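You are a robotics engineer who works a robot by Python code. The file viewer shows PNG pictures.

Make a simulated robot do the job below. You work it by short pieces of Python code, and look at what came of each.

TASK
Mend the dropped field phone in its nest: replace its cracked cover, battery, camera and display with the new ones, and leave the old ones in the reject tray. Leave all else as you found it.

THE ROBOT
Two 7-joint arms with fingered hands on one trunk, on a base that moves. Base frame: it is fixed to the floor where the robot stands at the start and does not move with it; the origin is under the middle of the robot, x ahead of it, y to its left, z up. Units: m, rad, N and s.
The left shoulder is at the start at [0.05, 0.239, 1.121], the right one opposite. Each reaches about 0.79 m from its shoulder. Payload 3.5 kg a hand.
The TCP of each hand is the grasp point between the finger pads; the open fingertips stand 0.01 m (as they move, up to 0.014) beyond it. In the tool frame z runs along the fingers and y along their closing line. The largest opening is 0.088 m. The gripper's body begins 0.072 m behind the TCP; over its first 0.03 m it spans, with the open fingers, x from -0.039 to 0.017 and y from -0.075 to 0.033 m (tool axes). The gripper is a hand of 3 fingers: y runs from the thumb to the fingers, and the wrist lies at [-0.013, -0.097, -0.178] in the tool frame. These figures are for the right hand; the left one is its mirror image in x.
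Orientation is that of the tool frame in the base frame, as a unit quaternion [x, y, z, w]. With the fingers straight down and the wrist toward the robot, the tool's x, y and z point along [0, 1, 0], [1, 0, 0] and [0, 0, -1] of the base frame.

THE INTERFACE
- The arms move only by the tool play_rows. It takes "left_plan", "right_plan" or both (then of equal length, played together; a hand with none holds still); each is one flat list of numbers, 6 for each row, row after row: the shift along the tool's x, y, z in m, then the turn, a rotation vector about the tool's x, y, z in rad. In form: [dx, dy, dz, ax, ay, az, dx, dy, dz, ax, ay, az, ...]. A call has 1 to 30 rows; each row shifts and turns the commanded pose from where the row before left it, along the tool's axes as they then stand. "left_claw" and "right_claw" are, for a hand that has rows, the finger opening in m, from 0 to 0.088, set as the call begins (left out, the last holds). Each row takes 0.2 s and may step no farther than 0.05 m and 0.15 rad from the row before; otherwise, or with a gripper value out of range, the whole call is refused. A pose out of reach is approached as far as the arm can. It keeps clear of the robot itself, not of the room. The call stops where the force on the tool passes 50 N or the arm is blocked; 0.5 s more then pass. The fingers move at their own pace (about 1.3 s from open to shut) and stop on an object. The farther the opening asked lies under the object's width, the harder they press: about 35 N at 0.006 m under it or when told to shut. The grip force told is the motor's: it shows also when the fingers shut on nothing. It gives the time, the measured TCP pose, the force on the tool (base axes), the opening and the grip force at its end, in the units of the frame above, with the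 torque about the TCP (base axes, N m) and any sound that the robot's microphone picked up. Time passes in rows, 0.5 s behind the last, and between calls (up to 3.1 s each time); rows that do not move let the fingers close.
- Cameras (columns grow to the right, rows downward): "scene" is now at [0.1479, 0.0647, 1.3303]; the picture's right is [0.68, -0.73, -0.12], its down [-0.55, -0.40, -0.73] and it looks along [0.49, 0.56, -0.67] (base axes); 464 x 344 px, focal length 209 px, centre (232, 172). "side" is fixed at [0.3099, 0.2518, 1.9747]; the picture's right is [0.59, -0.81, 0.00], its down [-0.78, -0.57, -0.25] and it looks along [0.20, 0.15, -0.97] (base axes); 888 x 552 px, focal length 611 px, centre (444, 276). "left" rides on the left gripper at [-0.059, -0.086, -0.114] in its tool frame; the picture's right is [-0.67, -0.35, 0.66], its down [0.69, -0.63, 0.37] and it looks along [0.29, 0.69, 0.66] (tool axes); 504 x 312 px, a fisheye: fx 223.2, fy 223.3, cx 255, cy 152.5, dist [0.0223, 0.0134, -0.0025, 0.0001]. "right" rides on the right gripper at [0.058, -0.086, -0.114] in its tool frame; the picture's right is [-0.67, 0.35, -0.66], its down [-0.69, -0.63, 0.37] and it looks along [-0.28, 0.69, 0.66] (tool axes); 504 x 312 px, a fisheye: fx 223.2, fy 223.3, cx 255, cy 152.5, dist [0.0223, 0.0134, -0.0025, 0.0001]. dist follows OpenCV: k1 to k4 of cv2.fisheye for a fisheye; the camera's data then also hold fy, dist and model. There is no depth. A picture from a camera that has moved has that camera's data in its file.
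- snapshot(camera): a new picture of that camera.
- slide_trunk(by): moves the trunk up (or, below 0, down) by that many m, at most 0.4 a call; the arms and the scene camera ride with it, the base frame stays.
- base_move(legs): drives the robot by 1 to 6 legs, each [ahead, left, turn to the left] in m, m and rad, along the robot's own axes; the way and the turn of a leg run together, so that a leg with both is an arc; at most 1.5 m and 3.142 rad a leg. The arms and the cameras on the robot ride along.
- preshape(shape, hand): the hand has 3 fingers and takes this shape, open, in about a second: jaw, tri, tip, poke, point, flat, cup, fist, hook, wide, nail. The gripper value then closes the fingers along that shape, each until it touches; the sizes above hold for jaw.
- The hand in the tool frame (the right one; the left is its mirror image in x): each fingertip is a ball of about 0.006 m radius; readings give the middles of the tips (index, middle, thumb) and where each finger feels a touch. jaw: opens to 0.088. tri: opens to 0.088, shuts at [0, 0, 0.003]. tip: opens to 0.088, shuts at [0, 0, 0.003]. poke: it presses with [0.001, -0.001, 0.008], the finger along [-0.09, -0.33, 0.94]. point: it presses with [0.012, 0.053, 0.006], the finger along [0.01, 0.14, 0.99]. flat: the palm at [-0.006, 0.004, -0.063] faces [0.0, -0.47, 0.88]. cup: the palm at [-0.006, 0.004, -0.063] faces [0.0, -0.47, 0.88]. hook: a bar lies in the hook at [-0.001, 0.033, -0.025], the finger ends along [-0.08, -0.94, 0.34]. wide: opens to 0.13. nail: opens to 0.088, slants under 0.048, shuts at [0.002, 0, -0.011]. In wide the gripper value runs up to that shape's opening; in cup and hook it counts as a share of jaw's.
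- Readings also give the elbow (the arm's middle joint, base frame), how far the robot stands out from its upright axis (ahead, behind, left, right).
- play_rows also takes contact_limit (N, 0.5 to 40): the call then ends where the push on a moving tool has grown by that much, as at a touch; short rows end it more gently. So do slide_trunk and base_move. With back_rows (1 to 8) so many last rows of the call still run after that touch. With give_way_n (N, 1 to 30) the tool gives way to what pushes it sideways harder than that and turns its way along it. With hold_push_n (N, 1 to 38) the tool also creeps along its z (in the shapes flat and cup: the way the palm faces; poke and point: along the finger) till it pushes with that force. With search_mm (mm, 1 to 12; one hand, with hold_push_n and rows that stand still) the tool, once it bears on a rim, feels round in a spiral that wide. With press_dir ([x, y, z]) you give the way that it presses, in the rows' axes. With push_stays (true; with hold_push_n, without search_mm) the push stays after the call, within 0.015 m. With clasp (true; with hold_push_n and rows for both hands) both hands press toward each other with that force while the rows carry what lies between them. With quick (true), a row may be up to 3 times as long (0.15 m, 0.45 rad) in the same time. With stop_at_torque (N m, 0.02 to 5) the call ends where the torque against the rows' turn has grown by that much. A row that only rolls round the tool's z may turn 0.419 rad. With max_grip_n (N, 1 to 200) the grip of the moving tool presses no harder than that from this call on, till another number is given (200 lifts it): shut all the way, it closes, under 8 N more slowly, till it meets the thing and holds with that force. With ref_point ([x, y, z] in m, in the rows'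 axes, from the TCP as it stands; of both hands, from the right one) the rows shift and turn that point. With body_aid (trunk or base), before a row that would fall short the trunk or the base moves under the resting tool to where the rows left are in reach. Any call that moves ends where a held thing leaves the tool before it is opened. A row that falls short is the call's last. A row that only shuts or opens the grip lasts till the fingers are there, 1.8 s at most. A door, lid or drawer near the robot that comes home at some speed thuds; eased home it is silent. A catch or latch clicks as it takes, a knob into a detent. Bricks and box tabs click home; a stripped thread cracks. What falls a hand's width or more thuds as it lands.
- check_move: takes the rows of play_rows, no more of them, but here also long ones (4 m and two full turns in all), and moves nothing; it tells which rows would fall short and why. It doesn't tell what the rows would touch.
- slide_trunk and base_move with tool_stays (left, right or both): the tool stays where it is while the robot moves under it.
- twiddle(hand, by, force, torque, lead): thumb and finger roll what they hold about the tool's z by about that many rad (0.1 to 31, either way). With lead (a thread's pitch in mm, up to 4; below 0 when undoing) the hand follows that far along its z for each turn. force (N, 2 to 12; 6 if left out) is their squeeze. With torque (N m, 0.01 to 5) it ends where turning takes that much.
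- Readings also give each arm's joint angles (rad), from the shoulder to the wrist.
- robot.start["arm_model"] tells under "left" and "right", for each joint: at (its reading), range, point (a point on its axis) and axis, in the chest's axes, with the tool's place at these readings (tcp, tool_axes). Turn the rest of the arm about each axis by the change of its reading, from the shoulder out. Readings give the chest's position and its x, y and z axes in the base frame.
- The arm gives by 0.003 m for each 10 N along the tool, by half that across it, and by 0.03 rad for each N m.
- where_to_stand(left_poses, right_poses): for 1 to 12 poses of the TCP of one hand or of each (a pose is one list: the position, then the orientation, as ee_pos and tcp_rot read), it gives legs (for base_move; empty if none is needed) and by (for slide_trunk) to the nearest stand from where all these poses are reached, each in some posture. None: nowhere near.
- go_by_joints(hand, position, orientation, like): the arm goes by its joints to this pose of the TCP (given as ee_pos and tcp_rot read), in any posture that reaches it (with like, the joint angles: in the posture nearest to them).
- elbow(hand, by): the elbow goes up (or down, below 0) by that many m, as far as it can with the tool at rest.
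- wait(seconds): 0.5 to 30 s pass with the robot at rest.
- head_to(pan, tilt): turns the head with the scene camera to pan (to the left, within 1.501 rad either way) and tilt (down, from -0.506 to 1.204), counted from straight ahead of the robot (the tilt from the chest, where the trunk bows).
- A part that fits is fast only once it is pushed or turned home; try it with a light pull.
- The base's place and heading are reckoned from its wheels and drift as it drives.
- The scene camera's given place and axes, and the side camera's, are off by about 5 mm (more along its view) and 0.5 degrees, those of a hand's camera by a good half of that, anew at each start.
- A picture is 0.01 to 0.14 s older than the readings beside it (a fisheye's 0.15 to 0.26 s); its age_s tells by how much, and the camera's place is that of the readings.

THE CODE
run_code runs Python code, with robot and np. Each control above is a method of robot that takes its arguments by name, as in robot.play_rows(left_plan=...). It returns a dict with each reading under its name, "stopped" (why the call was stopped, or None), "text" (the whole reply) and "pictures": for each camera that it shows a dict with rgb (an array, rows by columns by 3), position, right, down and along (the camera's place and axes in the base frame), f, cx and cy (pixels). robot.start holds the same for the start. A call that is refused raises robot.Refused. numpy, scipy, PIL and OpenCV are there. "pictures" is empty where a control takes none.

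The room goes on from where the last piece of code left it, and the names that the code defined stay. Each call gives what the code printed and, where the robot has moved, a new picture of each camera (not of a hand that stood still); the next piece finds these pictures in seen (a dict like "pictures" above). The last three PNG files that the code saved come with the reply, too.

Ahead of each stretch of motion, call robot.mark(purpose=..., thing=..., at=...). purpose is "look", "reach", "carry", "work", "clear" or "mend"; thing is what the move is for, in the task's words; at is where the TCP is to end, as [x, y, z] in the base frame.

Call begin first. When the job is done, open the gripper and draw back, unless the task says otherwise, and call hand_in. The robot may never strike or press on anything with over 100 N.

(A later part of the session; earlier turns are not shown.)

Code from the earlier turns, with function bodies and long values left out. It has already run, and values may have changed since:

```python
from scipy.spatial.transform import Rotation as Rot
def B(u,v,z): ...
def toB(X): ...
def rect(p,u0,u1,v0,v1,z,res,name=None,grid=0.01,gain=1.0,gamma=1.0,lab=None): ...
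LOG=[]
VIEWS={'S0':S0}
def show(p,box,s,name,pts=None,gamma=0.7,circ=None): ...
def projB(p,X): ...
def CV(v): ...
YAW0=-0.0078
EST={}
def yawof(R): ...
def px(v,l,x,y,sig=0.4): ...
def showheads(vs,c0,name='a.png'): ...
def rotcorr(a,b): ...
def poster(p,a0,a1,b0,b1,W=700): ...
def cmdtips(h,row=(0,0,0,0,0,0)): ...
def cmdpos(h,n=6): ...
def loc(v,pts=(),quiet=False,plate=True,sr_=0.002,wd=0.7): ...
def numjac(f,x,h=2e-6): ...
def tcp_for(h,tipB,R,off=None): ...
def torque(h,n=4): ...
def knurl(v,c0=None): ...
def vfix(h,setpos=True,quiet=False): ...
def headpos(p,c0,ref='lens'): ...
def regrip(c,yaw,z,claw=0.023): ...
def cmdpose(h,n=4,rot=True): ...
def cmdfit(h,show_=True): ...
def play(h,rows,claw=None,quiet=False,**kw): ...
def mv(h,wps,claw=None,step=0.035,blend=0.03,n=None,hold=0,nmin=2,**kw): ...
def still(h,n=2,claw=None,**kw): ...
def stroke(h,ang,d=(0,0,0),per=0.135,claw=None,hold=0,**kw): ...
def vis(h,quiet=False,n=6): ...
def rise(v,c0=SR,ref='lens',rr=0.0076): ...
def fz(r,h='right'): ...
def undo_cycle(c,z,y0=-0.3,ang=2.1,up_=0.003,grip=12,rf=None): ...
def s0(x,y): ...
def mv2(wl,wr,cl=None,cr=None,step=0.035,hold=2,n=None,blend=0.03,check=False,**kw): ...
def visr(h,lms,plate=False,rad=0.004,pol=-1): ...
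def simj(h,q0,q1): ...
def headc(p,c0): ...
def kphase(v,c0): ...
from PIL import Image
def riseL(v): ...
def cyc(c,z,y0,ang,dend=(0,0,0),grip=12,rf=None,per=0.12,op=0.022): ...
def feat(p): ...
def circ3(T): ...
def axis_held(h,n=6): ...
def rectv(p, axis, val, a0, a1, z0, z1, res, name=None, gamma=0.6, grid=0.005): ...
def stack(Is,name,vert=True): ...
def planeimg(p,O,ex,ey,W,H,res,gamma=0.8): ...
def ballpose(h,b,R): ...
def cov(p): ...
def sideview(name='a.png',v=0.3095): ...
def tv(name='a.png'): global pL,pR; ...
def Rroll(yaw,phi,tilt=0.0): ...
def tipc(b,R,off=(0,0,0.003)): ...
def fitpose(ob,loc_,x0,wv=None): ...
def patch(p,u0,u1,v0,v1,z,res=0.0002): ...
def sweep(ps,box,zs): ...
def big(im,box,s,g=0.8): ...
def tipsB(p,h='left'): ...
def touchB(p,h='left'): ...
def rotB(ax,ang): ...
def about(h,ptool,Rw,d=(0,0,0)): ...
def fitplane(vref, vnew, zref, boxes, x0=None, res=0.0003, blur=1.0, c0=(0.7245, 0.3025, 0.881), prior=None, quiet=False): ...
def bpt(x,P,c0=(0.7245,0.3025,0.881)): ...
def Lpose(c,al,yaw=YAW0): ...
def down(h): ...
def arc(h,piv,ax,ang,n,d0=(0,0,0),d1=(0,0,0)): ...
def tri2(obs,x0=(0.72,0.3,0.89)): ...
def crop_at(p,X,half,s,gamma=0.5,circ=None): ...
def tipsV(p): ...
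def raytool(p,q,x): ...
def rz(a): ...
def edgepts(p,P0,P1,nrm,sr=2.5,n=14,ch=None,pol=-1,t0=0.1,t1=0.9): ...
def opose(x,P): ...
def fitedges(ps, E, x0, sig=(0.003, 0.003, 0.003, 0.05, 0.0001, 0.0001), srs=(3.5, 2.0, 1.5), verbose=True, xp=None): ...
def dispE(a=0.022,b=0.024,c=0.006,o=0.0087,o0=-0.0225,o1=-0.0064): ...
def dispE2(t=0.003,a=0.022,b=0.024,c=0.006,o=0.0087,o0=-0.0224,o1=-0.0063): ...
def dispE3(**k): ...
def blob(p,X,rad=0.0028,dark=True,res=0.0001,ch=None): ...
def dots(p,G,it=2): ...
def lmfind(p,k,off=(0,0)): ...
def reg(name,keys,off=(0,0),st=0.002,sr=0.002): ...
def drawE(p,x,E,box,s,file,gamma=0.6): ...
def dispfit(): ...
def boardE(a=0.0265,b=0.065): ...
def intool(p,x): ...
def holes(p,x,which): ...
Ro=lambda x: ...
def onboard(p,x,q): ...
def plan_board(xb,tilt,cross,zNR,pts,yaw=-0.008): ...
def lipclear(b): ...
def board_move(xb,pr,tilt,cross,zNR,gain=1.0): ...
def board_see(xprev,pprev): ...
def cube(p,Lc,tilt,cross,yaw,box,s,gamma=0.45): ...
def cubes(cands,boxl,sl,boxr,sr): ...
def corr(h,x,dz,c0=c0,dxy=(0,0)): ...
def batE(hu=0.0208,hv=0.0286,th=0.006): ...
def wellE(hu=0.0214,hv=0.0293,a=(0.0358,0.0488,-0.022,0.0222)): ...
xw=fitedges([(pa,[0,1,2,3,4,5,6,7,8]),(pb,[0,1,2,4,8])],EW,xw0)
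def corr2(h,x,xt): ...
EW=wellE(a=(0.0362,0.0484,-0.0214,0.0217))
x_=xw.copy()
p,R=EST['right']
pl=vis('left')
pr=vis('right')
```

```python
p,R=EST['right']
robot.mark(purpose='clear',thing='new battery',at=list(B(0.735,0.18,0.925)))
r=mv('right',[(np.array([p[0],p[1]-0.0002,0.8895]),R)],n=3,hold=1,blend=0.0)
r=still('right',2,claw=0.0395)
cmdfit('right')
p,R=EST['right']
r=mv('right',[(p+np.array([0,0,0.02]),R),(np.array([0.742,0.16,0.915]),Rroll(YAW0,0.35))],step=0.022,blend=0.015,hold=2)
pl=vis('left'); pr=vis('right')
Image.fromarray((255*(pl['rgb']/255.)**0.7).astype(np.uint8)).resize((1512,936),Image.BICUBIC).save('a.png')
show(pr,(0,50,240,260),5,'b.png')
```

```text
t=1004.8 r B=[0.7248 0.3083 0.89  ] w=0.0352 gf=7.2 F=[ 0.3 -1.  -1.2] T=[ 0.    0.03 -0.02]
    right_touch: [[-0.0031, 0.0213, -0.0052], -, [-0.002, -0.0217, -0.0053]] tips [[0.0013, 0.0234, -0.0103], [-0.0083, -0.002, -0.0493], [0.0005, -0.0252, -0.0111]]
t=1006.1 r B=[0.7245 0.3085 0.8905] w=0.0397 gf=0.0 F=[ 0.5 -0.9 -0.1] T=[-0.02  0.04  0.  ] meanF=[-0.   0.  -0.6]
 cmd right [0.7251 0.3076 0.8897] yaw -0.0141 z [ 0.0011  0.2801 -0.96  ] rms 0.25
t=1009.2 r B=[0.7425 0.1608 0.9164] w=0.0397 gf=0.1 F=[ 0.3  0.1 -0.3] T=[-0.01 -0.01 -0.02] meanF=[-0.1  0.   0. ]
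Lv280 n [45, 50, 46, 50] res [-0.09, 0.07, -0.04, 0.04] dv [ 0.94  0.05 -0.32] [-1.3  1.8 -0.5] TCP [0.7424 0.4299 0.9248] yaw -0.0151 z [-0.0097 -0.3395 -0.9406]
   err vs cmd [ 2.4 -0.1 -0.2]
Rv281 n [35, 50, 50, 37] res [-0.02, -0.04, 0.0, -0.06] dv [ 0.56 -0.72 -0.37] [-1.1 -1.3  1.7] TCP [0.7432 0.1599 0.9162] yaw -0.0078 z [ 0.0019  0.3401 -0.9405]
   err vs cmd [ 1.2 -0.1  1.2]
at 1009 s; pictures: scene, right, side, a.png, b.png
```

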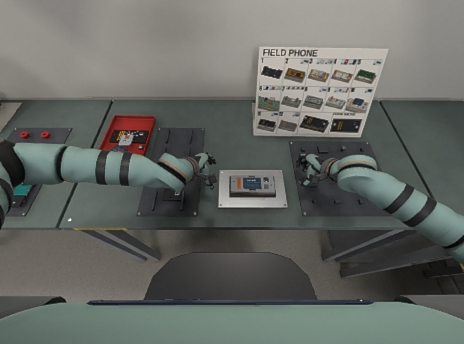

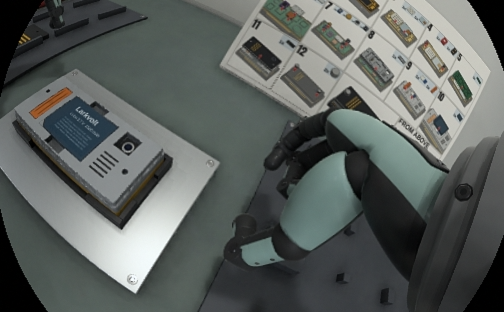

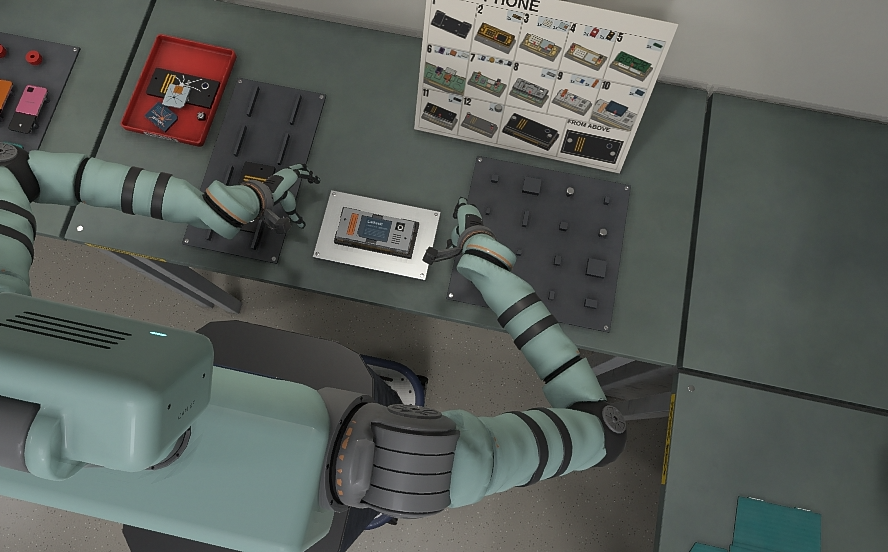

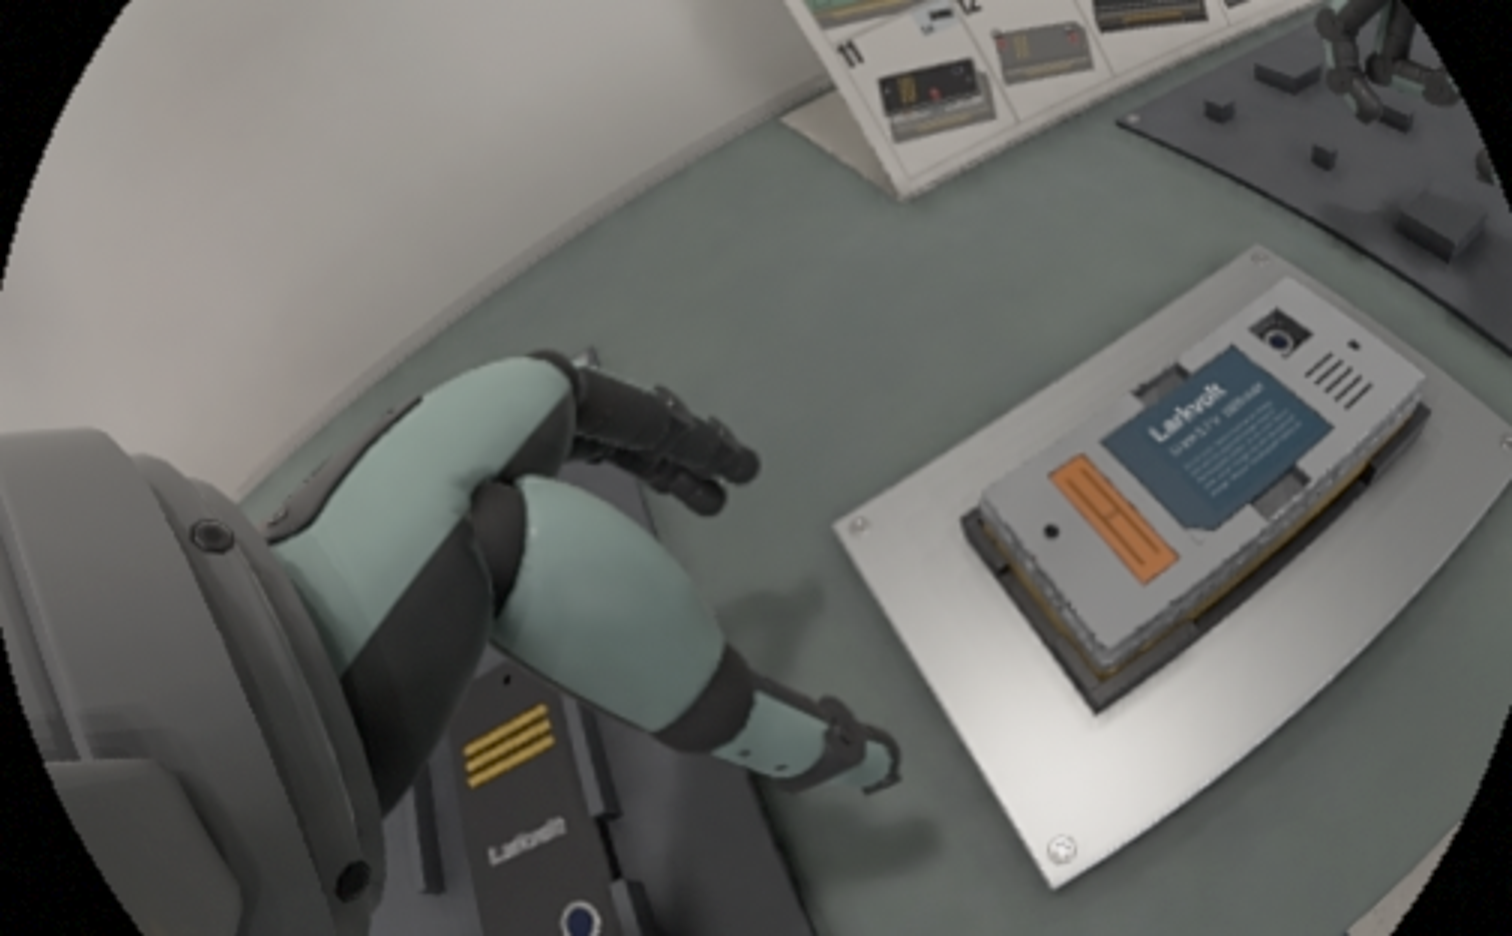

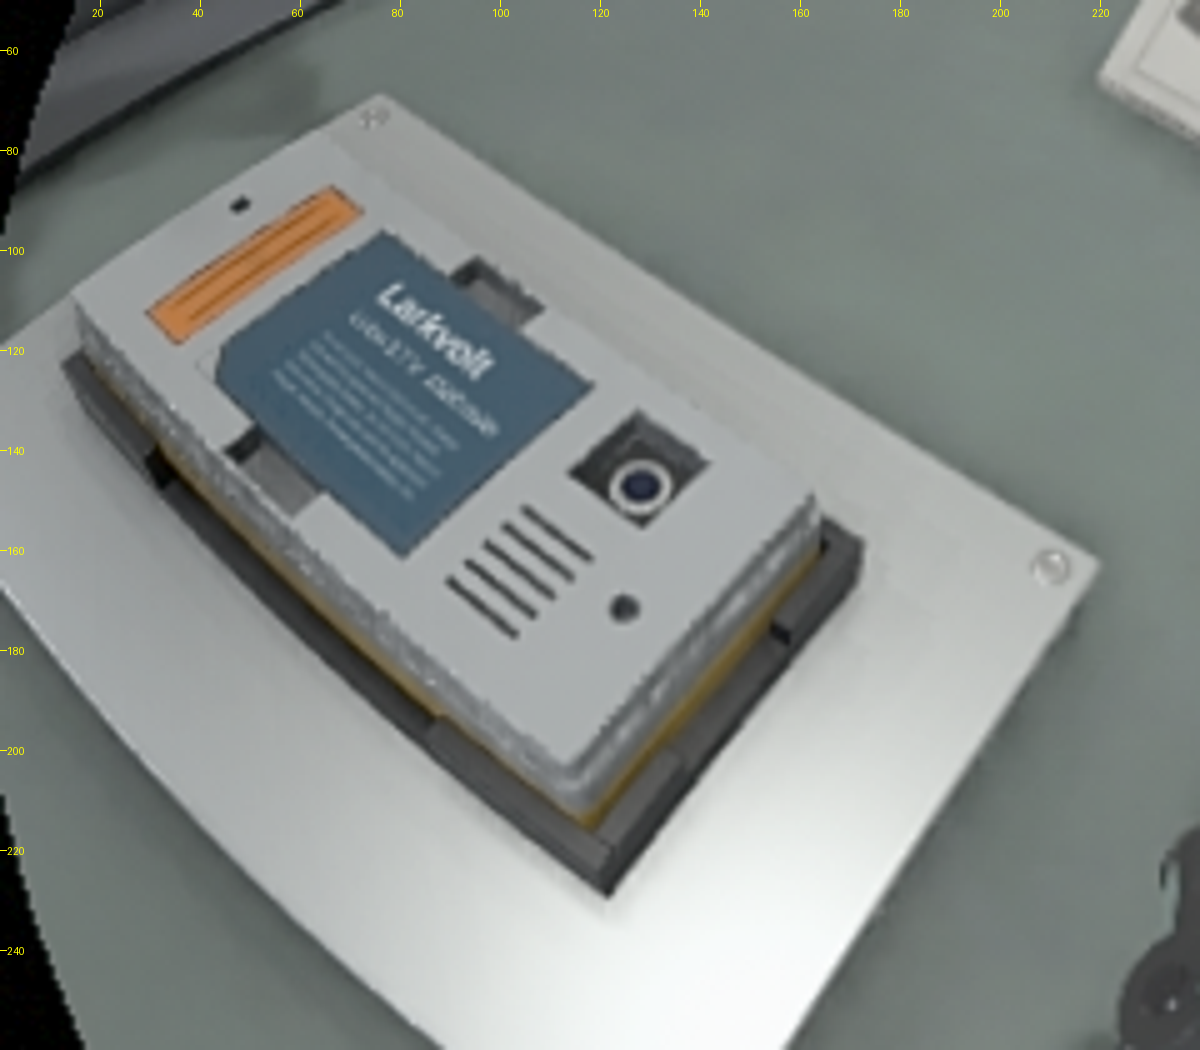

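```python
cands=[]
for v in VIEWS:
    if v[0] in 'LR':
        try:
            q=CV(v)
        except Exception as e: continue
        c=toB(q['position']); X=np.array([0.751,0.563,0.862]); d=np.linalg.norm(c-X); px=projB(q,X)
        if d<0.3 and 20<px[0]<484 and 10<px[1]<302: cands.append((round(d,3),v,np.round(c,3).tolist(),np.round(px).tolist()))
for c in sorted(cands)[:40]: print(c)
```

```text
(np.float64(0.126), 'Lb9', [0.724, 0.604, 0.978], [453.0, 147.0])
(np.float64(0.126), 'Lx1', [0.724, 0.604, 0.978], [453.0, 147.0])
(np.float64(0.129), 'Lb2', [0.761, 0.597, 0.986], [483.0, 211.0])
(np.float64(0.129), 'Lb3', [0.759, 0.596, 0.986], [479.0, 211.0])
(np.float64(0.151), 'Lb7', [0.724, 0.657, 0.976], [405.0, 80.0])
(np.float64(0.153), 'Lb8', [0.724, 0.656, 0.981], [407.0, 85.0])
(np.float64(0.154), 'Lx2', [0.72, 0.605, 1.007], [445.0, 161.0])
(np.float64(0.166), 'Lb6', [0.722, 0.659, 0.994], [407.0, 94.0])
(np.float64(0.169), 'Lb1', [0.757, 0.589, 1.029], [456.0, 226.0])
(np.float64(0.181), 'Lt5', [0.785, 0.573, 1.039], [456.0, 283.0])
(np.float64(0.192), 'Ln1', [0.743, 0.535, 1.052], [388.0, 262.0])
(np.float64(0.213), 'Lf2', [0.591, 0.507, 0.99], [243.0, 137.0])
(np.float64(0.213), 'Lm2', [0.592, 0.504, 0.991], [242.0, 139.0])
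(np.float64(0.216), 'Lv173', [0.646, 0.488, 1.035], [75.0, 247.0])
(np.float64(0.216), 'Lv176', [0.646, 0.488, 1.035], [75.0, 247.0])
(np.float64(0.216), 'Rv24', [0.663, 0.437, 1.014], [28.0, 46.0])
(np.float64(0.216), 'Rv25', [0.662, 0.436, 1.012], [26.0, 44.0])
(np.float64(0.221), 'Lm1', [0.592, 0.503, 1.004], [251.0, 146.0])
(np.float64(0.221), 'Rv22', [0.663, 0.441, 1.023], [31.0, 57.0])
(np.float64(0.221), 'Rv23', [0.664, 0.439, 1.023], [29.0, 56.0])
(np.float64(0.223), 'Lt3', [0.751, 0.67, 1.058], [434.0, 236.0])
(np.float64(0.228), 'Lf1', [0.591, 0.504, 1.013], [257.0, 149.0])
(np.float64(0.232), 'Rv27', [0.65, 0.421, 1.015], [67.0, 30.0])
(np.float64(0.238), 'Lv211', [0.644, 0.468, 1.052], [118.0, 263.0])
(np.float64(0.238), 'Lv213', [0.644, 0.468, 1.052], [118.0, 263.0])
(np.float64(0.238), 'Lv215', [0.644, 0.468, 1.052], [118.0, 263.0])
(np.float64(0.238), 'Lv217', [0.644, 0.468, 1.052], [118.0, 263.0])
(np.float64(0.238), 'Lv219', [0.644, 0.468, 1.052], [118.0, 263.0])
(np.float64(0.238), 'Lv221', [0.644, 0.468, 1.052], [118.0, 263.0])
(np.float64(0.238), 'Lv223', [0.644, 0.468, 1.052], [118.0, 263.0])
(np.float64(0.238), 'Lv224', [0.644, 0.467, 1.052], [118.0, 263.0])
(np.float64(0.238), 'Lv226', [0.644, 0.468, 1.052], [118.0, 263.0])
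(np.float64(0.238), 'Lv228', [0.643, 0.468, 1.052], [118.0, 263.0])
(np.float64(0.238), 'Lv230', [0.644, 0.468, 1.052], [118.0, 263.0])
(np.float64(0.238), 'Lv232', [0.644, 0.468, 1.052], [118.0, 263.0])
(np.float64(0.238), 'Lv236', [0.644, 0.468, 1.052], [118.0, 263.0])
(np.float64(0.238), 'Lv238', [0.644, 0.468, 1.052], [118.0, 263.0])
(np.float64(0.238), 'Lv240', [0.644, 0.468, 1.052], [118.0, 263.0])
(np.float64(0.239), 'Lv203', [0.643, 0.469, 1.053], [119.0, 263.0])
(np.float64(0.239), 'Lv205', [0.643, 0.469, 1.053], [120.0, 263.0])
at 1009 s; pictures: none, as the robot has not moved
```

```python
show(CV('Lf2'),(130,40,360,230),5,'a.png',gamma=0.55)
show(CV('Lb8'),(300,0,504,200),5,'b.png',gamma=0.55)
stack([rect(CV(v),0.63,0.85,0.49,0.65,0.862,0.0004,gamma=0.55) for v in ['Lf2','Lb8','Lv280','Ln1']],'c.png',vert=False)
```

```text
at 1009 s; pictures: a.png, b.png, c.png
```

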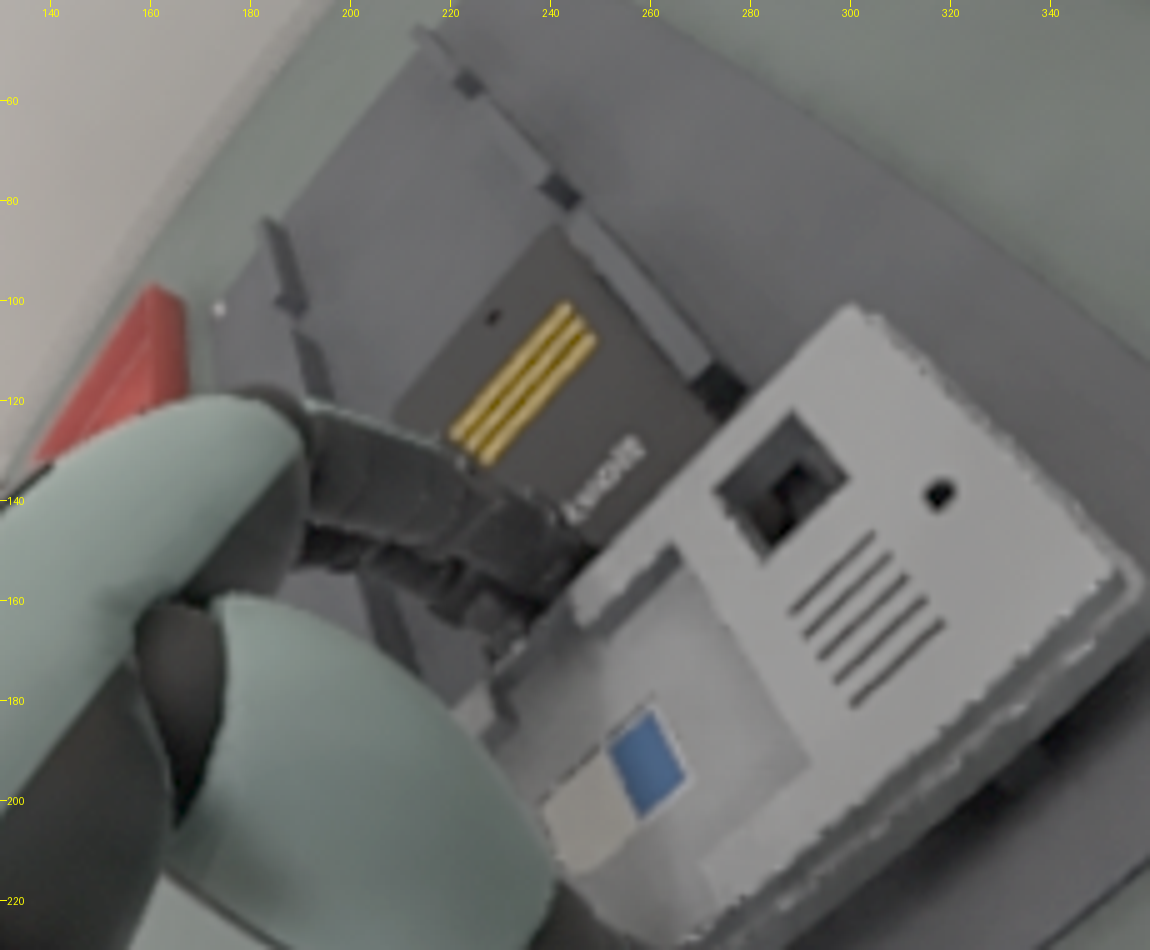

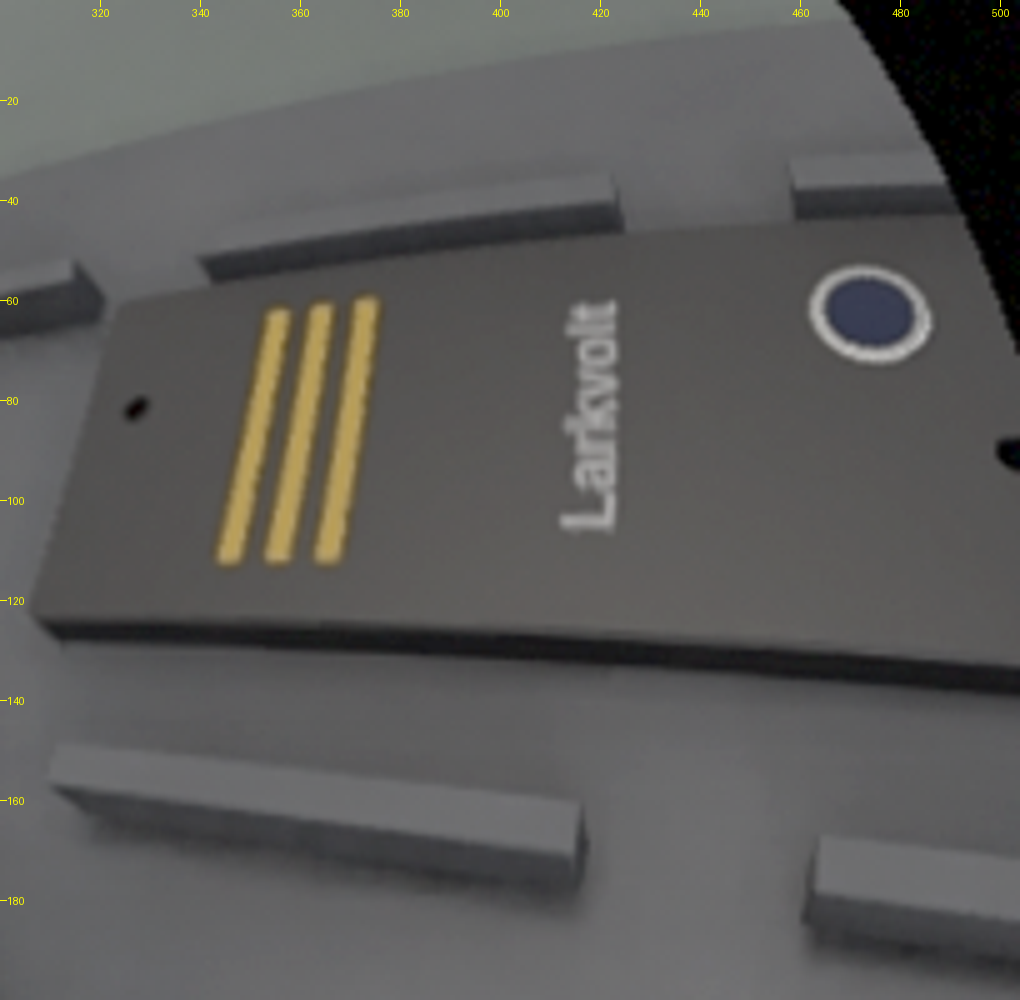

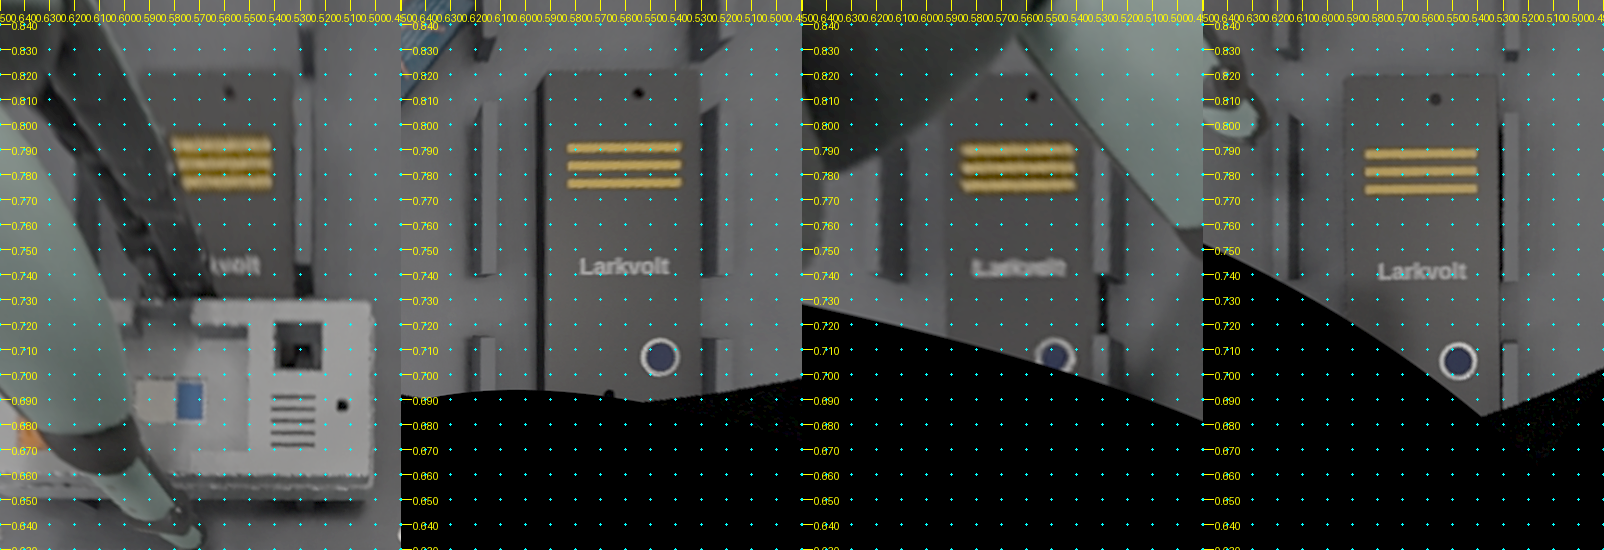

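```python
def logline(i,h='left'):
    e=LOG[i]; R_=Rot.from_quat(e[h+'_tcp_rot']).as_matrix()
    tch=e.get(h+'_touch')
    print(i,'%.0f'%e['time_s'],e[h+'_shape'],toB(e[h+'_ee_pos']),'yaw %.2f'%yawof(R_),'z',np.round(toB(R_[:,2]),2),'w',e[h+'_grip_width'],'gf',e[h+'_gripper_force'],'F',np.round(toB(e[h+'_wrist_force']),1),'T',None if not tch else [None if t is None else np.round(np.array(t)*1e3,1).tolist() for t in tch],'tips',np.round(np.array(e[h+'_fingertips'])[[0,2]]*1e3,1).tolist(),e['stopped'])
for i in list(range(186,212))+list(range(226,270)): logline(i)
```

```text
w 6 (left hand): the held thing left the tool; the commanded pose is now the measured one
228 572 nail [0.7222 0.309  0.9113] yaw -0.01 z [ 0. -0. -1.] w 0.0247 gf 0.1 F [-0.3  0.3  0. ] T None tips [[-1.0, 17.7, -10.5], [-2.2, -19.2, -11.6]] None
229 573 tip [0.7224 0.3092 0.9112] yaw -0.01 z [ 0. -0. -1.] w 0.0791 gf 0.1 F [-0.6 -0.7  0.7] T None tips [[0.4, 48.4, 2.7], [-1.2, -47.8, 1.8]] None
230 576 tip [0.7224 0.3092 0.9112] yaw -0.01 z [ 0. -0. -1.] w 0.0291 gf 0.0 F [ 0.1 -0.1 -0.4] T None tips [[-0.2, 22.2, 3.8], [0.1, -21.6, 2.7]] None
231 577 tip [0.7247 0.3105 0.9035] yaw -0.01 z [ 0. -0. -1.] w 0.0291 gf 0.1 F [-0.6 -0.8  1. ] T [None, None, [-0.3, -21.9, 9.2]] tips [[-0.2, 22.2, 3.8], [0.1, -21.6, 2.7]] None
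232 579 tip [0.7245 0.3099 0.9016] yaw -0.01 z [ 0. -0. -1.] w 0.0308 gf 0.0 F [0.2 0.5 5.7] T [[0.1, 19.8, 7.8], None, [-0.6, -21.8, 8.3]] tips [[0.3, 21.5, 2.5], [-0.4, -22.4, 1.5]] None
233 580 tip [0.7242 0.3105 0.9018] yaw -0.01 z [ 0.01 -0.   -1.  ] w 0.0266 gf 7.4 F [1.4 1.4 5.1] T [[1.6, 19.8, 8.9], None, [3.2, -22.0, 9.4]] tips [[0.0, 18.7, 4.1], [-0.2, -19.9, 2.2]] None
234 582 tip [0.7243 0.3104 0.9018] yaw -0.01 z [ 0.01 -0.   -1.  ] w 0.0266 gf 7.3 F [1.  1.4 5.9] T [[1.7, 20.3, 8.9], None, [3.6, -22.1, 8.6]] tips [[0.0, 18.7, 4.1], [0.0, -21.1, 1.6]] None
235 583 tip [0.7241 0.3101 0.9016] yaw -0.01 z [ 0.01 -0.   -1.  ] w 0.0269 gf 6.5 F [ 0.8  2.4 12.2] T [[3.0, 19.4, 8.7], None, [3.2, -21.0, 8.7]] tips [[-0.9, 19.7, 2.9], [-1.4, -19.8, 2.6]] None
236 584 tip [0.7244 0.3088 0.9013] yaw -0.01 z [ 0.01 -0.   -1.  ] w 0.0228 gf 20.0 F [ 2.9 -2.4 11.4] T [[3.4, 20.3, 9.5], None, [6.2, -22.2, 9.0]] tips [[-0.9, 19.7, 2.9], [1.3, -19.4, 2.3]] None
237 585 tip [0.7259 0.3121 0.9073] yaw -0.01 z [ 0.  0. -1.] w 0.0104 gf 19.9 F [-0.2 -0.2  0.1] T None tips [[-2.0, 2.8, -0.1], [-0.3, -2.7, -0.9]] stopped in row 5 (left hand): the held thing left the tool; the commanded pose is now the measured one
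238 587 tip [0.7227 0.3133 0.91  ] yaw -0.01 z [-0.   -0.43 -0.91] w 0.0298 gf 0.1 F [-0.7  0.2  0.5] T None tips [[-1.5, 20.8, 3.1], [-0.4, -21.9, 2.7]] None
239 588 tip [0.7245 0.3123 0.9025] yaw -0.01 z [-0.   -0.43 -0.91] w 0.0298 gf 0.0 F [0.7 0.7 0.8] T [None, None, [2.6, -21.9, 7.3]] tips [[-1.5, 20.8, 3.1], [-0.4, -21.9, 2.7]] None
240 590 tip [0.7248 0.3129 0.9019] yaw -0.01 z [-0.01 -0.43 -0.9 ] w 0.0308 gf 0.0 F [-0.3  2.   4.2] T [[1.9, 20.1, 8.0], None, [2.3, -21.6, 9.0]] tips [[-1.5, 20.8, 3.1], [-0.8, -22.2, 2.8]] None
241 591 tip [0.7255 0.3129 0.9021] yaw -0.01 z [-0.   -0.43 -0.9 ] w 0.0253 gf 7.1 F [0.9 0.1 3.5] T [[4.5, 19.5, 9.0], None, [3.4, -21.5, 9.3]] tips [[-0.1, 19.3, 3.9], [-0.1, -19.9, 2.6]] None
242 592 tip [0.7255 0.3131 0.9019] yaw -0.01 z [-0.   -0.43 -0.9 ] w 0.0259 gf 7.3 F [ 1.8 -1.6  8.2] T [[3.0, 19.7, 8.7], None, [4.3, -21.1, 8.6]] tips [[-0.1, 19.3, 3.9], [-0.1, -19.9, 2.6]] None
243 593 tip [0.7257 0.3127 0.9019] yaw -0.01 z [-0.   -0.43 -0.9 ] w 0.0212 gf 27.8 F [ 0.3 -0.8  8.5] T [[3.2, 20.3, 8.3], None, [3.9, -22.6, 8.8]] tips [[-1.0, 18.8, 4.3], [-0.1, -19.9, 2.6]] None
244 593 tip [0.7258 0.3125 0.9021] yaw -0.01 z [-0.   -0.43 -0.9 ] w 0.0208 gf 27.5 F [-0.3 -1.1 -0.9] T [[2.9, 19.5, 8.8], None, [4.6, -22.2, 9.1]] tips [[-1.0, 18.8, 4.3], [-0.1, -19.9, 2.6]] None
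245 594 tip [0.7252 0.3126 0.902 ] yaw -0.01 z [-0.   -0.42 -0.91] w 0.0201 gf 28.2 F [-2.4 -2.1 -5.9] T [[4.3, 18.8, 8.8], None, [5.0, -22.7, 9.1]] tips [[0.0, 20.0, 4.1], [-0.1, -19.9, 2.6]] None
246 595 tip [0.7252 0.3112 0.9071] yaw -0.01 z [-0.   -0.42 -0.91] w 0.0203 gf 16.8 F [-0.2 -2.1 -0.1] T [[4.7, 19.4, 8.3], None, [4.3, -22.1, 8.4]] tips [[0.0, 20.0, 4.1], [-0.1, -19.9, 2.6]] None
247 596 tip [0.7252 0.3125 0.9264] yaw -0.01 z [-0.   -0.42 -0.91] w 0.0246 gf 6.7 F [-0.9  0.2 -0.2] T [[4.4, 20.5, 8.9], None, [4.2, -21.0, 8.4]] tips [[0.0, 20.0, 4.1], [0.0, -20.3, 1.9]] None
248 600 tip [0.8385 0.6762 0.9253] yaw -0.01 z [-0.   -0.42 -0.91] w 0.0148 gf 9.3 F [0.5 0.9 0.1] T None tips [[-0.8, 8.3, 1.6], [-1.2, -9.5, 1.4]] stopped in row 15 (left hand): the held thing left the tool; the commanded pose is now the measured one
249 602 tip [0.845  0.6497 0.9116] yaw -0.03 z [-0. -0. -1.] w 0.0592 gf 0.1 F [-0.2  0.2 -0.3] T None tips [[0.7, 35.0, 4.3], [0.0, -35.2, 3.6]] None
250 604 tip [0.8488 0.6552 0.8696] yaw -0.04 z [-0.01 -0.   -1.  ] w 0.0592 gf 0.3 F [-0.3 -0.5  0.2] T None tips [[0.7, 35.0, 4.3], [0.0, -35.2, 3.6]] None
251 605 tip [0.8494 0.6546 0.8769] yaw -0.04 z [-0. -0. -1.] w 0.0307 gf 9.2 F [-1.2 -1.2  5.4] T [[3.7, 18.9, 8.4], None, [2.7, -21.5, 7.5]] tips [[0.1, 19.2, 2.7], [0.4, -20.8, 2.1]] None
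252 606 tip [0.8479 0.6553 0.877 ] yaw -0.04 z [-0.01 -0.   -1.  ] w 0.0518 gf 0.0 F [ 0.2 -1.  -0.2] T None tips [[-0.2, 31.5, 5.0], [0.3, -31.7, 2.8]] None
253 607 tip [0.8481 0.6552 0.8686] yaw -0.04 z [-0.01 -0.   -1.  ] w 0.0543 gf 0.0 F [ 0.4  0.7 -0.3] T [None, None, [-0.1, -30.1, 6.7]] tips [[0.4, 34.3, 2.8], [0.6, -33.8, 2.4]] None
254 609 tip [0.847  0.6543 0.8692] yaw -0.04 z [-0.01 -0.   -1.  ] w 0.0213 gf 1.2 F [ 0.1 -0.3  2.3] T [None, [7.5, 8.6, -22.6], [1.3, -12.9, 5.0]] tips [[0.1, 14.0, 2.7], [-0.1, -15.3, 1.9]] None
255 611 tip [0.8466 0.6585 0.8742] yaw 0.39 z [ 0.   -0.01 -1.  ] w 0.0306 gf 0.0 F [-0.5  1.1 -0.3] T None tips [[0.3, 20.4, 3.0], [-0.1, -21.3, 2.5]] stopped in row 6 (left hand): the held thing left the tool; the commanded pose is now the measured one
256 612 tip [0.8465 0.6565 0.8755] yaw 0.39 z [ 0.   -0.01 -1.  ] w 0.0178 gf 0.1 F [-1.7 -2.2  4. ] T [[-2.2, 18.0, 2.6], None, [4.2, -11.7, 9.7]] tips [[0.7, 22.3, 2.3], [-0.7, -10.0, 1.8]] None
257 614 tip [0.8412 0.6554 0.905 ] yaw 0.65 z [-0. -0. -1.] w 0.0592 gf 0.1 F [ 0.3 -0.7  0.1] T None tips [[-0.3, 35.6, 2.8], [0.1, -37.7, 1.6]] None
258 618 tip [0.8313 0.656  0.8805] yaw -0.63 z [ 0.03 -0.02 -1.  ] w 0.0654 gf 0.1 F [-0.8 -0.2  0. ] T None tips [[-0.2, 38.9, 3.9], [0.0, -40.2, 1.8]] None
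259 619 tip [0.8333 0.6542 0.8679] yaw -0.63 z [ 0.03 -0.02 -1.  ] w 0.0654 gf 0.1 F [1.  0.2 0.5] T None tips [[-0.2, 38.9, 3.9], [0.0, -40.2, 1.8]] None
260 620 tip [0.8335 0.655  0.8635] yaw -0.63 z [ 0.03 -0.02 -1.  ] w 0.0654 gf 0.1 F [-0.4 -1.3 -0.4] T None tips [[-0.2, 38.9, 3.9], [0.0, -40.2, 1.8]] None
261 622 tip [0.8331 0.6533 0.8616] yaw -0.63 z [ 0.03 -0.02 -1.  ] w 0.0536 gf 6.1 F [-0.6  0.5  3.1] T [[-0.4, 31.5, 6.3], None, [0.5, -29.2, 2.2]] tips [[0.4, 33.5, 3.2], [0.4, -33.1, 2.0]] None
262 624 tip [0.8322 0.655  0.8787] yaw -0.63 z [ 0.03 -0.02 -1.  ] w 0.0454 gf 0.1 F [-0.1 -0.6 -0.1] T None tips [[0.1, 28.7, 3.5], [0.2, -30.4, 1.9]] stopped in row 5 (left hand): the held thing left the tool; the commanded pose is now the measured one
263 624 tip [0.8319 0.6555 0.8718] yaw -0.63 z [ 0.03 -0.02 -1.  ] w 0.0639 gf 0.1 F [ 0.4  0.2 -0.1] T None tips [[0.1, 37.6, 2.4], [0.0, -38.6, 2.0]] None
264 626 tip [0.8347 0.654  0.8629] yaw -0.63 z [ 0.03 -0.02 -1.  ] w 0.0642 gf 0.0 F [-0.1 -0.1  1.3] T [[-1.6, 42.1, 9.0], None, None] tips [[0.1, 37.6, 2.4], [0.0, -38.6, 2.0]] None
265 628 tip [0.8348 0.6542 0.8633] yaw -0.63 z [ 0.03 -0.02 -1.  ] w 0.0537 gf 6.7 F [1.9 0.7 2. ] T [[-0.2, 31.1, 4.9], None, [-0.1, -28.2, 3.0]] tips [[-0.2, 33.2, 3.0], [0.4, -32.3, 2.5]] None
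266 629 tip [0.8326 0.6544 0.8639] yaw -0.63 z [ 0.03 -0.02 -1.  ] w 0.0537 gf 6.7 F [ 0.2 -0.4  0.4] T [[-0.4, 29.8, 3.7], None, [-1.1, -28.1, 3.4]] tips [[0.1, 33.3, 3.6], [0.4, -32.3, 2.5]] None
267 630 tip [0.8343 0.6534 0.8676] yaw -0.63 z [ 0.03 -0.02 -1.  ] w 0.0469 gf 7.1 F [-0.2 -0.2  3.4] T [[2.7, 30.6, 7.6], None, [0.2, -26.2, 2.8]] tips [[0.4, 29.8, 2.8], [0.7, -30.9, 2.3]] None
268 633 tip [0.7904 0.675  0.8658] yaw -0.00 z [ 0.03  0.   -1.  ] w 0.0473 gf 6.8 F [-0.3 -0.5  1.2] T [[2.6, 31.8, 8.0], None, [0.2, -25.3, 3.0]] tips [[0.4, 29.8, 2.8], [0.1, -29.5, 2.9]] None
269 634 tip [0.7892 0.6763 0.8663] yaw 0.00 z [ 0.  0. -1.] w 0.0703 gf 0.1 F [-1.2  0.3  2.1] T [[0.2, 41.8, 7.8], None, None] tips [[0.0, 41.2, 3.9], [0.5, -39.4, 2.6]] None
at 1009 s; pictures: none, as the robot has not moved
```

```python
for i in list(range(188,208)): logline(i)
for i in list(range(269,278)): logline(i)
```

```text
188 498 jaw [0.7388 0.5841 0.9554] yaw -1.50 z [-0.  0. -1.] w 0.0789 gf 0.1 F [ 0.5 -0.4 -0.5] T None tips [[-4.9, 49.0, 2.2], [-0.7, -44.6, 2.8]] None
189 504 jaw [0.7234 0.3032 0.9242] yaw -0.01 z [ 0.  0. -1.] w 0.0771 gf 0.0 F [ 0.1 -0.2  0.5] T None tips [[-3.8, 41.2, 4.9], [-0.1, -45.0, 2.7]] None
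190 506 jaw [0.7235 0.3023 0.8969] yaw -0.01 z [ 0.  0. -1.] w 0.0697 gf 0.0 F [-3.   0.1  0.9] T [[-4.6, 33.4, 1.9], [9.6, 33.6, 4.7], [0.1, -29.0, 4.0]] tips [[-5.0, 38.5, 4.5], [0.3, -34.2, 3.7]] None
191 507 jaw [0.7245 0.3035 0.8963] yaw -0.01 z [ 0.  0. -1.] w 0.0609 gf 9.8 F [-0.8  0.8  0. ] T [[-5.2, 31.8, 4.7], [8.9, 32.8, 3.3], [-0.5, -29.5, 3.5]] tips [[-5.6, 35.8, 3.5], [0.0, -34.9, 3.1]] None
192 508 jaw [0.7251 0.3014 0.9012] yaw -0.01 z [ 0.  0. -1.] w 0.0602 gf 10.4 F [-1.8  0.2 -1.4] T [[-5.4, 31.1, 3.6], [9.0, 30.8, 3.2], [-0.2, -31.3, 2.8]] tips [[-5.6, 35.8, 3.5], [-0.1, -34.5, 3.2]] None
193 509 jaw [0.7246 0.3023 0.899 ] yaw -0.01 z [ 0.  0. -1.] w 0.0601 gf 10.5 F [-1.2 -0.5  0.5] T [[-4.2, 31.7, 3.8], [9.0, 32.8, 2.8], [-0.4, -30.0, 3.4]] tips [[-5.6, 35.8, 3.5], [-0.1, -34.5, 3.2]] None
194 511 jaw [0.7245 0.3023 0.8989] yaw -0.01 z [ 0.  0. -1.] w 0.0589 gf 10.3 F [-0.3 -0.2 -0.5] T [[-4.9, 32.1, 4.1], [9.7, 32.3, 2.7], [-0.6, -30.2, 2.8]] tips [[-5.6, 35.8, 3.5], [0.1, -34.1, 3.5]] None
195 515 jaw [0.7245 0.3023 0.8989] yaw -0.01 z [ 0.  0. -1.] w 0.0584 gf 10.4 F [-0.6 -0.8  0.8] T [[-4.7, 31.9, 4.2], [8.6, 31.8, 2.3], [0.2, -30.4, 3.2]] tips [[-5.6, 35.8, 3.5], [0.1, -34.1, 3.5]] None
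196 516 jaw [0.7245 0.3023 0.8989] yaw -0.01 z [ 0.  0. -1.] w 0.0584 gf 9.6 F [-1.2 -0.1 -0.4] T [[-5.0, 31.6, 3.7], [8.8, 31.9, 3.2], [-0.3, -29.3, 3.0]] tips [[-5.6, 35.8, 3.5], [0.1, -34.1, 3.5]] None
197 518 jaw [0.7239 0.3019 0.8959] yaw -0.01 z [ 0.    0.01 -1.  ] w 0.0587 gf 10.0 F [0.5 2.5 0.5] T [[-3.8, 31.6, 3.6], [9.8, 32.0, 3.3], [0.5, -29.8, 3.2]] tips [[-3.5, 36.2, 4.4], [1.5, -33.7, 2.7]] None
198 520 jaw [0.7254 0.3004 0.9024] yaw -0.01 z [ 0.01 -0.   -1.  ] w 0.0467 gf 0.5 F [0.2 0.  6.5] T [[-4.5, 31.7, 7.8], [11.1, 30.7, 8.7], [2.1, -28.7, 8.0]] tips [[-5.5, 31.4, 3.9], [-0.3, -28.4, 2.4]] None
199 522 jaw [0.7249 0.3051 0.903 ] yaw -0.01 z [-0.  0. -1.] w 0.0761 gf 0.1 F [-0.6 -0.7 -0.3] T None tips [[-5.4, 43.0, 3.8], [-0.3, -44.1, 3.1]] None
200 523 jaw [0.726  0.3033 0.8949] yaw -0.01 z [-0.  0. -1.] w 0.0761 gf 0.2 F [0.6 0.2 0.1] T None tips [[-5.4, 43.0, 3.8], [-0.3, -44.1, 3.1]] None
201 525 jaw [0.7249 0.3046 0.8946] yaw -0.01 z [-0.  0. -1.] w 0.0571 gf 20.1 F [ 0.6  0.8 -0.2] T [[-4.9, 31.3, 3.2], [9.1, 30.8, 2.7], [0.1, -30.9, 1.7]] tips [[-5.2, 34.5, 4.1], [0.4, -33.9, 3.2]] None
202 527 jaw [0.7251 0.3031 0.8969] yaw -0.01 z [-0.  0. -1.] w 0.0563 gf 20.1 F [ 2.6  0.4 -3.8] T [[-4.0, 31.8, 3.3], [9.7, 32.5, 2.7], [1.2, -29.6, 2.0]] tips [[-3.8, 33.8, 2.7], [0.7, -33.7, 3.6]] None
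203 528 jaw [0.7246 0.3048 0.8945] yaw -0.01 z [-0.  0. -1.] w 0.0563 gf 20.7 F [ 3.5  0.5 -7.7] T [[-4.1, 31.4, 2.3], [8.5, 32.2, 2.9], [1.0, -30.0, 3.0]] tips [[-3.9, 34.7, 2.7], [0.7, -33.7, 3.6]] None
204 530 jaw [0.7247 0.3044 0.9   ] yaw -0.01 z [ 0.  0. -1.] w 0.054 gf 22.7 F [-1.1  1.6 -0.7] T [[-5.3, 30.9, 3.0], [10.2, 31.2, 3.7], [0.9, -30.7, 2.0]] tips [[-5.7, 33.8, 3.2], [0.7, -33.7, 3.6]] None
205 532 jaw [0.7237 0.3025 0.9169] yaw -0.01 z [ 0.  0. -1.] w 0.0558 gf 15.7 F [ 0.1 -0.5  0.1] T [[-4.6, 31.0, 2.9], [8.6, 31.7, 3.2], [-0.2, -31.5, 1.6]] tips [[-5.7, 33.8, 3.2], [0.4, -35.0, 2.5]] None
206 537 jaw [0.9546 0.7656 0.8929] yaw -0.01 z [-0. -0. -1.] w 0.0559 gf 15.9 F [-0.8  0.  -0.6] T [[-5.4, 30.6, 3.6], [9.8, 30.8, 3.4], [1.1, -30.9, 2.2]] tips [[-5.7, 33.8, 3.2], [0.9, -35.3, 2.8]] None
207 538 jaw [0.954  0.7635 0.8678] yaw -0.01 z [ 0. -0. -1.] w 0.0559 gf 15.9 F [ 0.6 -0.6 -0.2] T [[-4.7, 30.7, 3.1], [9.9, 32.4, 3.4], [0.9, -30.0, 2.2]] tips [[-5.7, 33.8, 3.2], [0.9, -35.3, 2.8]] None
269 634 tip [0.7892 0.6763 0.8663] yaw 0.00 z [ 0.  0. -1.] w 0.0703 gf 0.1 F [-1.2  0.3  2.1] T [[0.2, 41.8, 7.8], None, None] tips [[0.0, 41.2, 3.9], [0.5, -39.4, 2.6]] None
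270 635 tip [0.8023 0.6745 0.8729] yaw 0.06 z [-0.  0. -1.] w 0.0699 gf 0.0 F [0.2 0.8 0.1] T None tips [[-0.1, 39.6, 3.7], [0.0, -40.8, 3.2]] None
271 636 tip [0.808  0.6735 0.8702] yaw 0.07 z [-0.01  0.   -1.  ] w 0.0699 gf 0.1 F [-0.2  0.3  0. ] T None tips [[-0.1, 39.6, 3.7], [0.0, -40.8, 3.2]] None
272 638 tip [0.8056 0.6732 0.8603] yaw 0.07 z [-0.01  0.   -1.  ] w 0.0698 gf 0.1 F [ 0.1  0.8 -0.6] T [None, None, [-3.4, -41.6, 5.5]] tips [[-0.1, 39.6, 3.7], [1.4, -40.6, 2.3]] stopped in row 6 (left hand): the force on the tool changed by as much as was asked; the commanded pose now lies on the row's line, as far along as the tool got
273 640 tip [0.8056 0.6732 0.8608] yaw 0.07 z [-0.  0. -1.] w 0.0555 gf 7.0 F [0.4 0.2 1.1] T [[0.1, 30.5, 2.5], None, [0.9, -29.3, 2.6]] tips [[0.0, 33.2, 3.1], [1.0, -32.9, 2.3]] None
274 642 tip [0.8025 0.673  0.89  ] yaw 0.07 z [-0.  0. -1.] w 0.0555 gf 6.7 F [ 0.1 -0.  -0.9] T [[-0.1, 29.6, 3.5], None, [1.4, -28.6, 4.0]] tips [[0.0, 33.2, 3.1], [1.0, -32.9, 2.3]] None
275 644 tip [0.8805 0.7895 0.8714] yaw 1.00 z [ 0. -0. -1.] w 0.0548 gf 7.0 F [ 0.2  0.9 -0.7] T [[-1.5, 31.0, 3.6], None, [1.0, -29.1, 3.4]] tips [[0.1, 33.0, 4.2], [1.0, -32.9, 2.3]] None
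276 646 tip [0.8798 0.7892 0.8626] yaw 1.00 z [ 0. -0. -1.] w 0.0548 gf 6.6 F [ 0.4  0.9 -0.1] T [[-0.9, 30.3, 2.9], None, [1.4, -28.7, 3.2]] tips [[0.1, 33.0, 4.2], [1.0, -32.9, 2.3]] stopped in row 7 (left hand): the force on the tool changed by as much as was asked; the commanded pose now lies on the row's line, as far along as the tool got
277 648 tip [0.8806 0.79   0.8639] yaw 1.00 z [ 0. -0. -1.] w 0.0654 gf 0.0 F [-0.2  0.4  0.6] T None tips [[0.1, 39.1, 3.8], [1.3, -38.9, 2.8]] None
at 1009 s; pictures: none, as the robot has not moved
```

```python
print([ (v,np.round(toB(VIEWS[v]['ee']),3).tolist()) for v in VIEWS if v[0]=='L' and not v.startswith('Lv')])
show(CV('Lv59'),(170,80,400,312),5,'a.png',gamma=0.55)
show(CV('Lx1'),(330,40,504,260),5,'b.png',gamma=0.5)
```

```text
[('L0', [0.488, 0.277, 0.986]), ('L1', [0.664, 0.826, 1.156]), ('La', [0.73, 0.351, 0.951]), ('Lb', [0.73, 0.349, 0.897]), ('Lc', [0.73, 0.348, 0.897]), ('Ld', [0.73, 0.349, 0.898]), ('Le', [0.731, 0.348, 0.898]), ('Lf', [0.739, 0.585, 0.955]), ('Lt1', [0.955, 0.766, 0.893]), ('Lt2', [0.953, 0.763, 0.864]), ('Ln1', [0.83, 0.597, 0.935]), ('Lt3', [0.838, 0.676, 0.925]), ('Lb1', [0.845, 0.65, 0.912]), ('Lb2', [0.849, 0.655, 0.87]), ('Lb3', [0.847, 0.654, 0.869]), ('Lb4', [0.847, 0.656, 0.876]), ('Lb5', [0.841, 0.655, 0.905]), ('Lb6', [0.831, 0.656, 0.88]), ('Lb7', [0.835, 0.654, 0.863]), ('Lb8', [0.834, 0.653, 0.868]), ('Lb9', [0.806, 0.673, 0.861]), ('Lx1', [0.806, 0.673, 0.861]), ('Lx2', [0.802, 0.673, 0.89]), ('Lm1', [0.68, 0.565, 0.888]), ('Lm2', [0.679, 0.567, 0.874]), ('Lq1', [0.702, 0.461, 0.929]), ('Lt4', [0.864, 0.716, 0.869]), ('Lt5', [0.862, 0.647, 0.923]), ('Lt6', [0.922, 0.766, 0.878]), ('Lt7', [0.929, 0.767, 0.861]), ('Lf1', [0.679, 0.566, 0.896]), ('Lf2', [0.679, 0.568, 0.873])]
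at 1009 s; pictures: a.png, b.png
```

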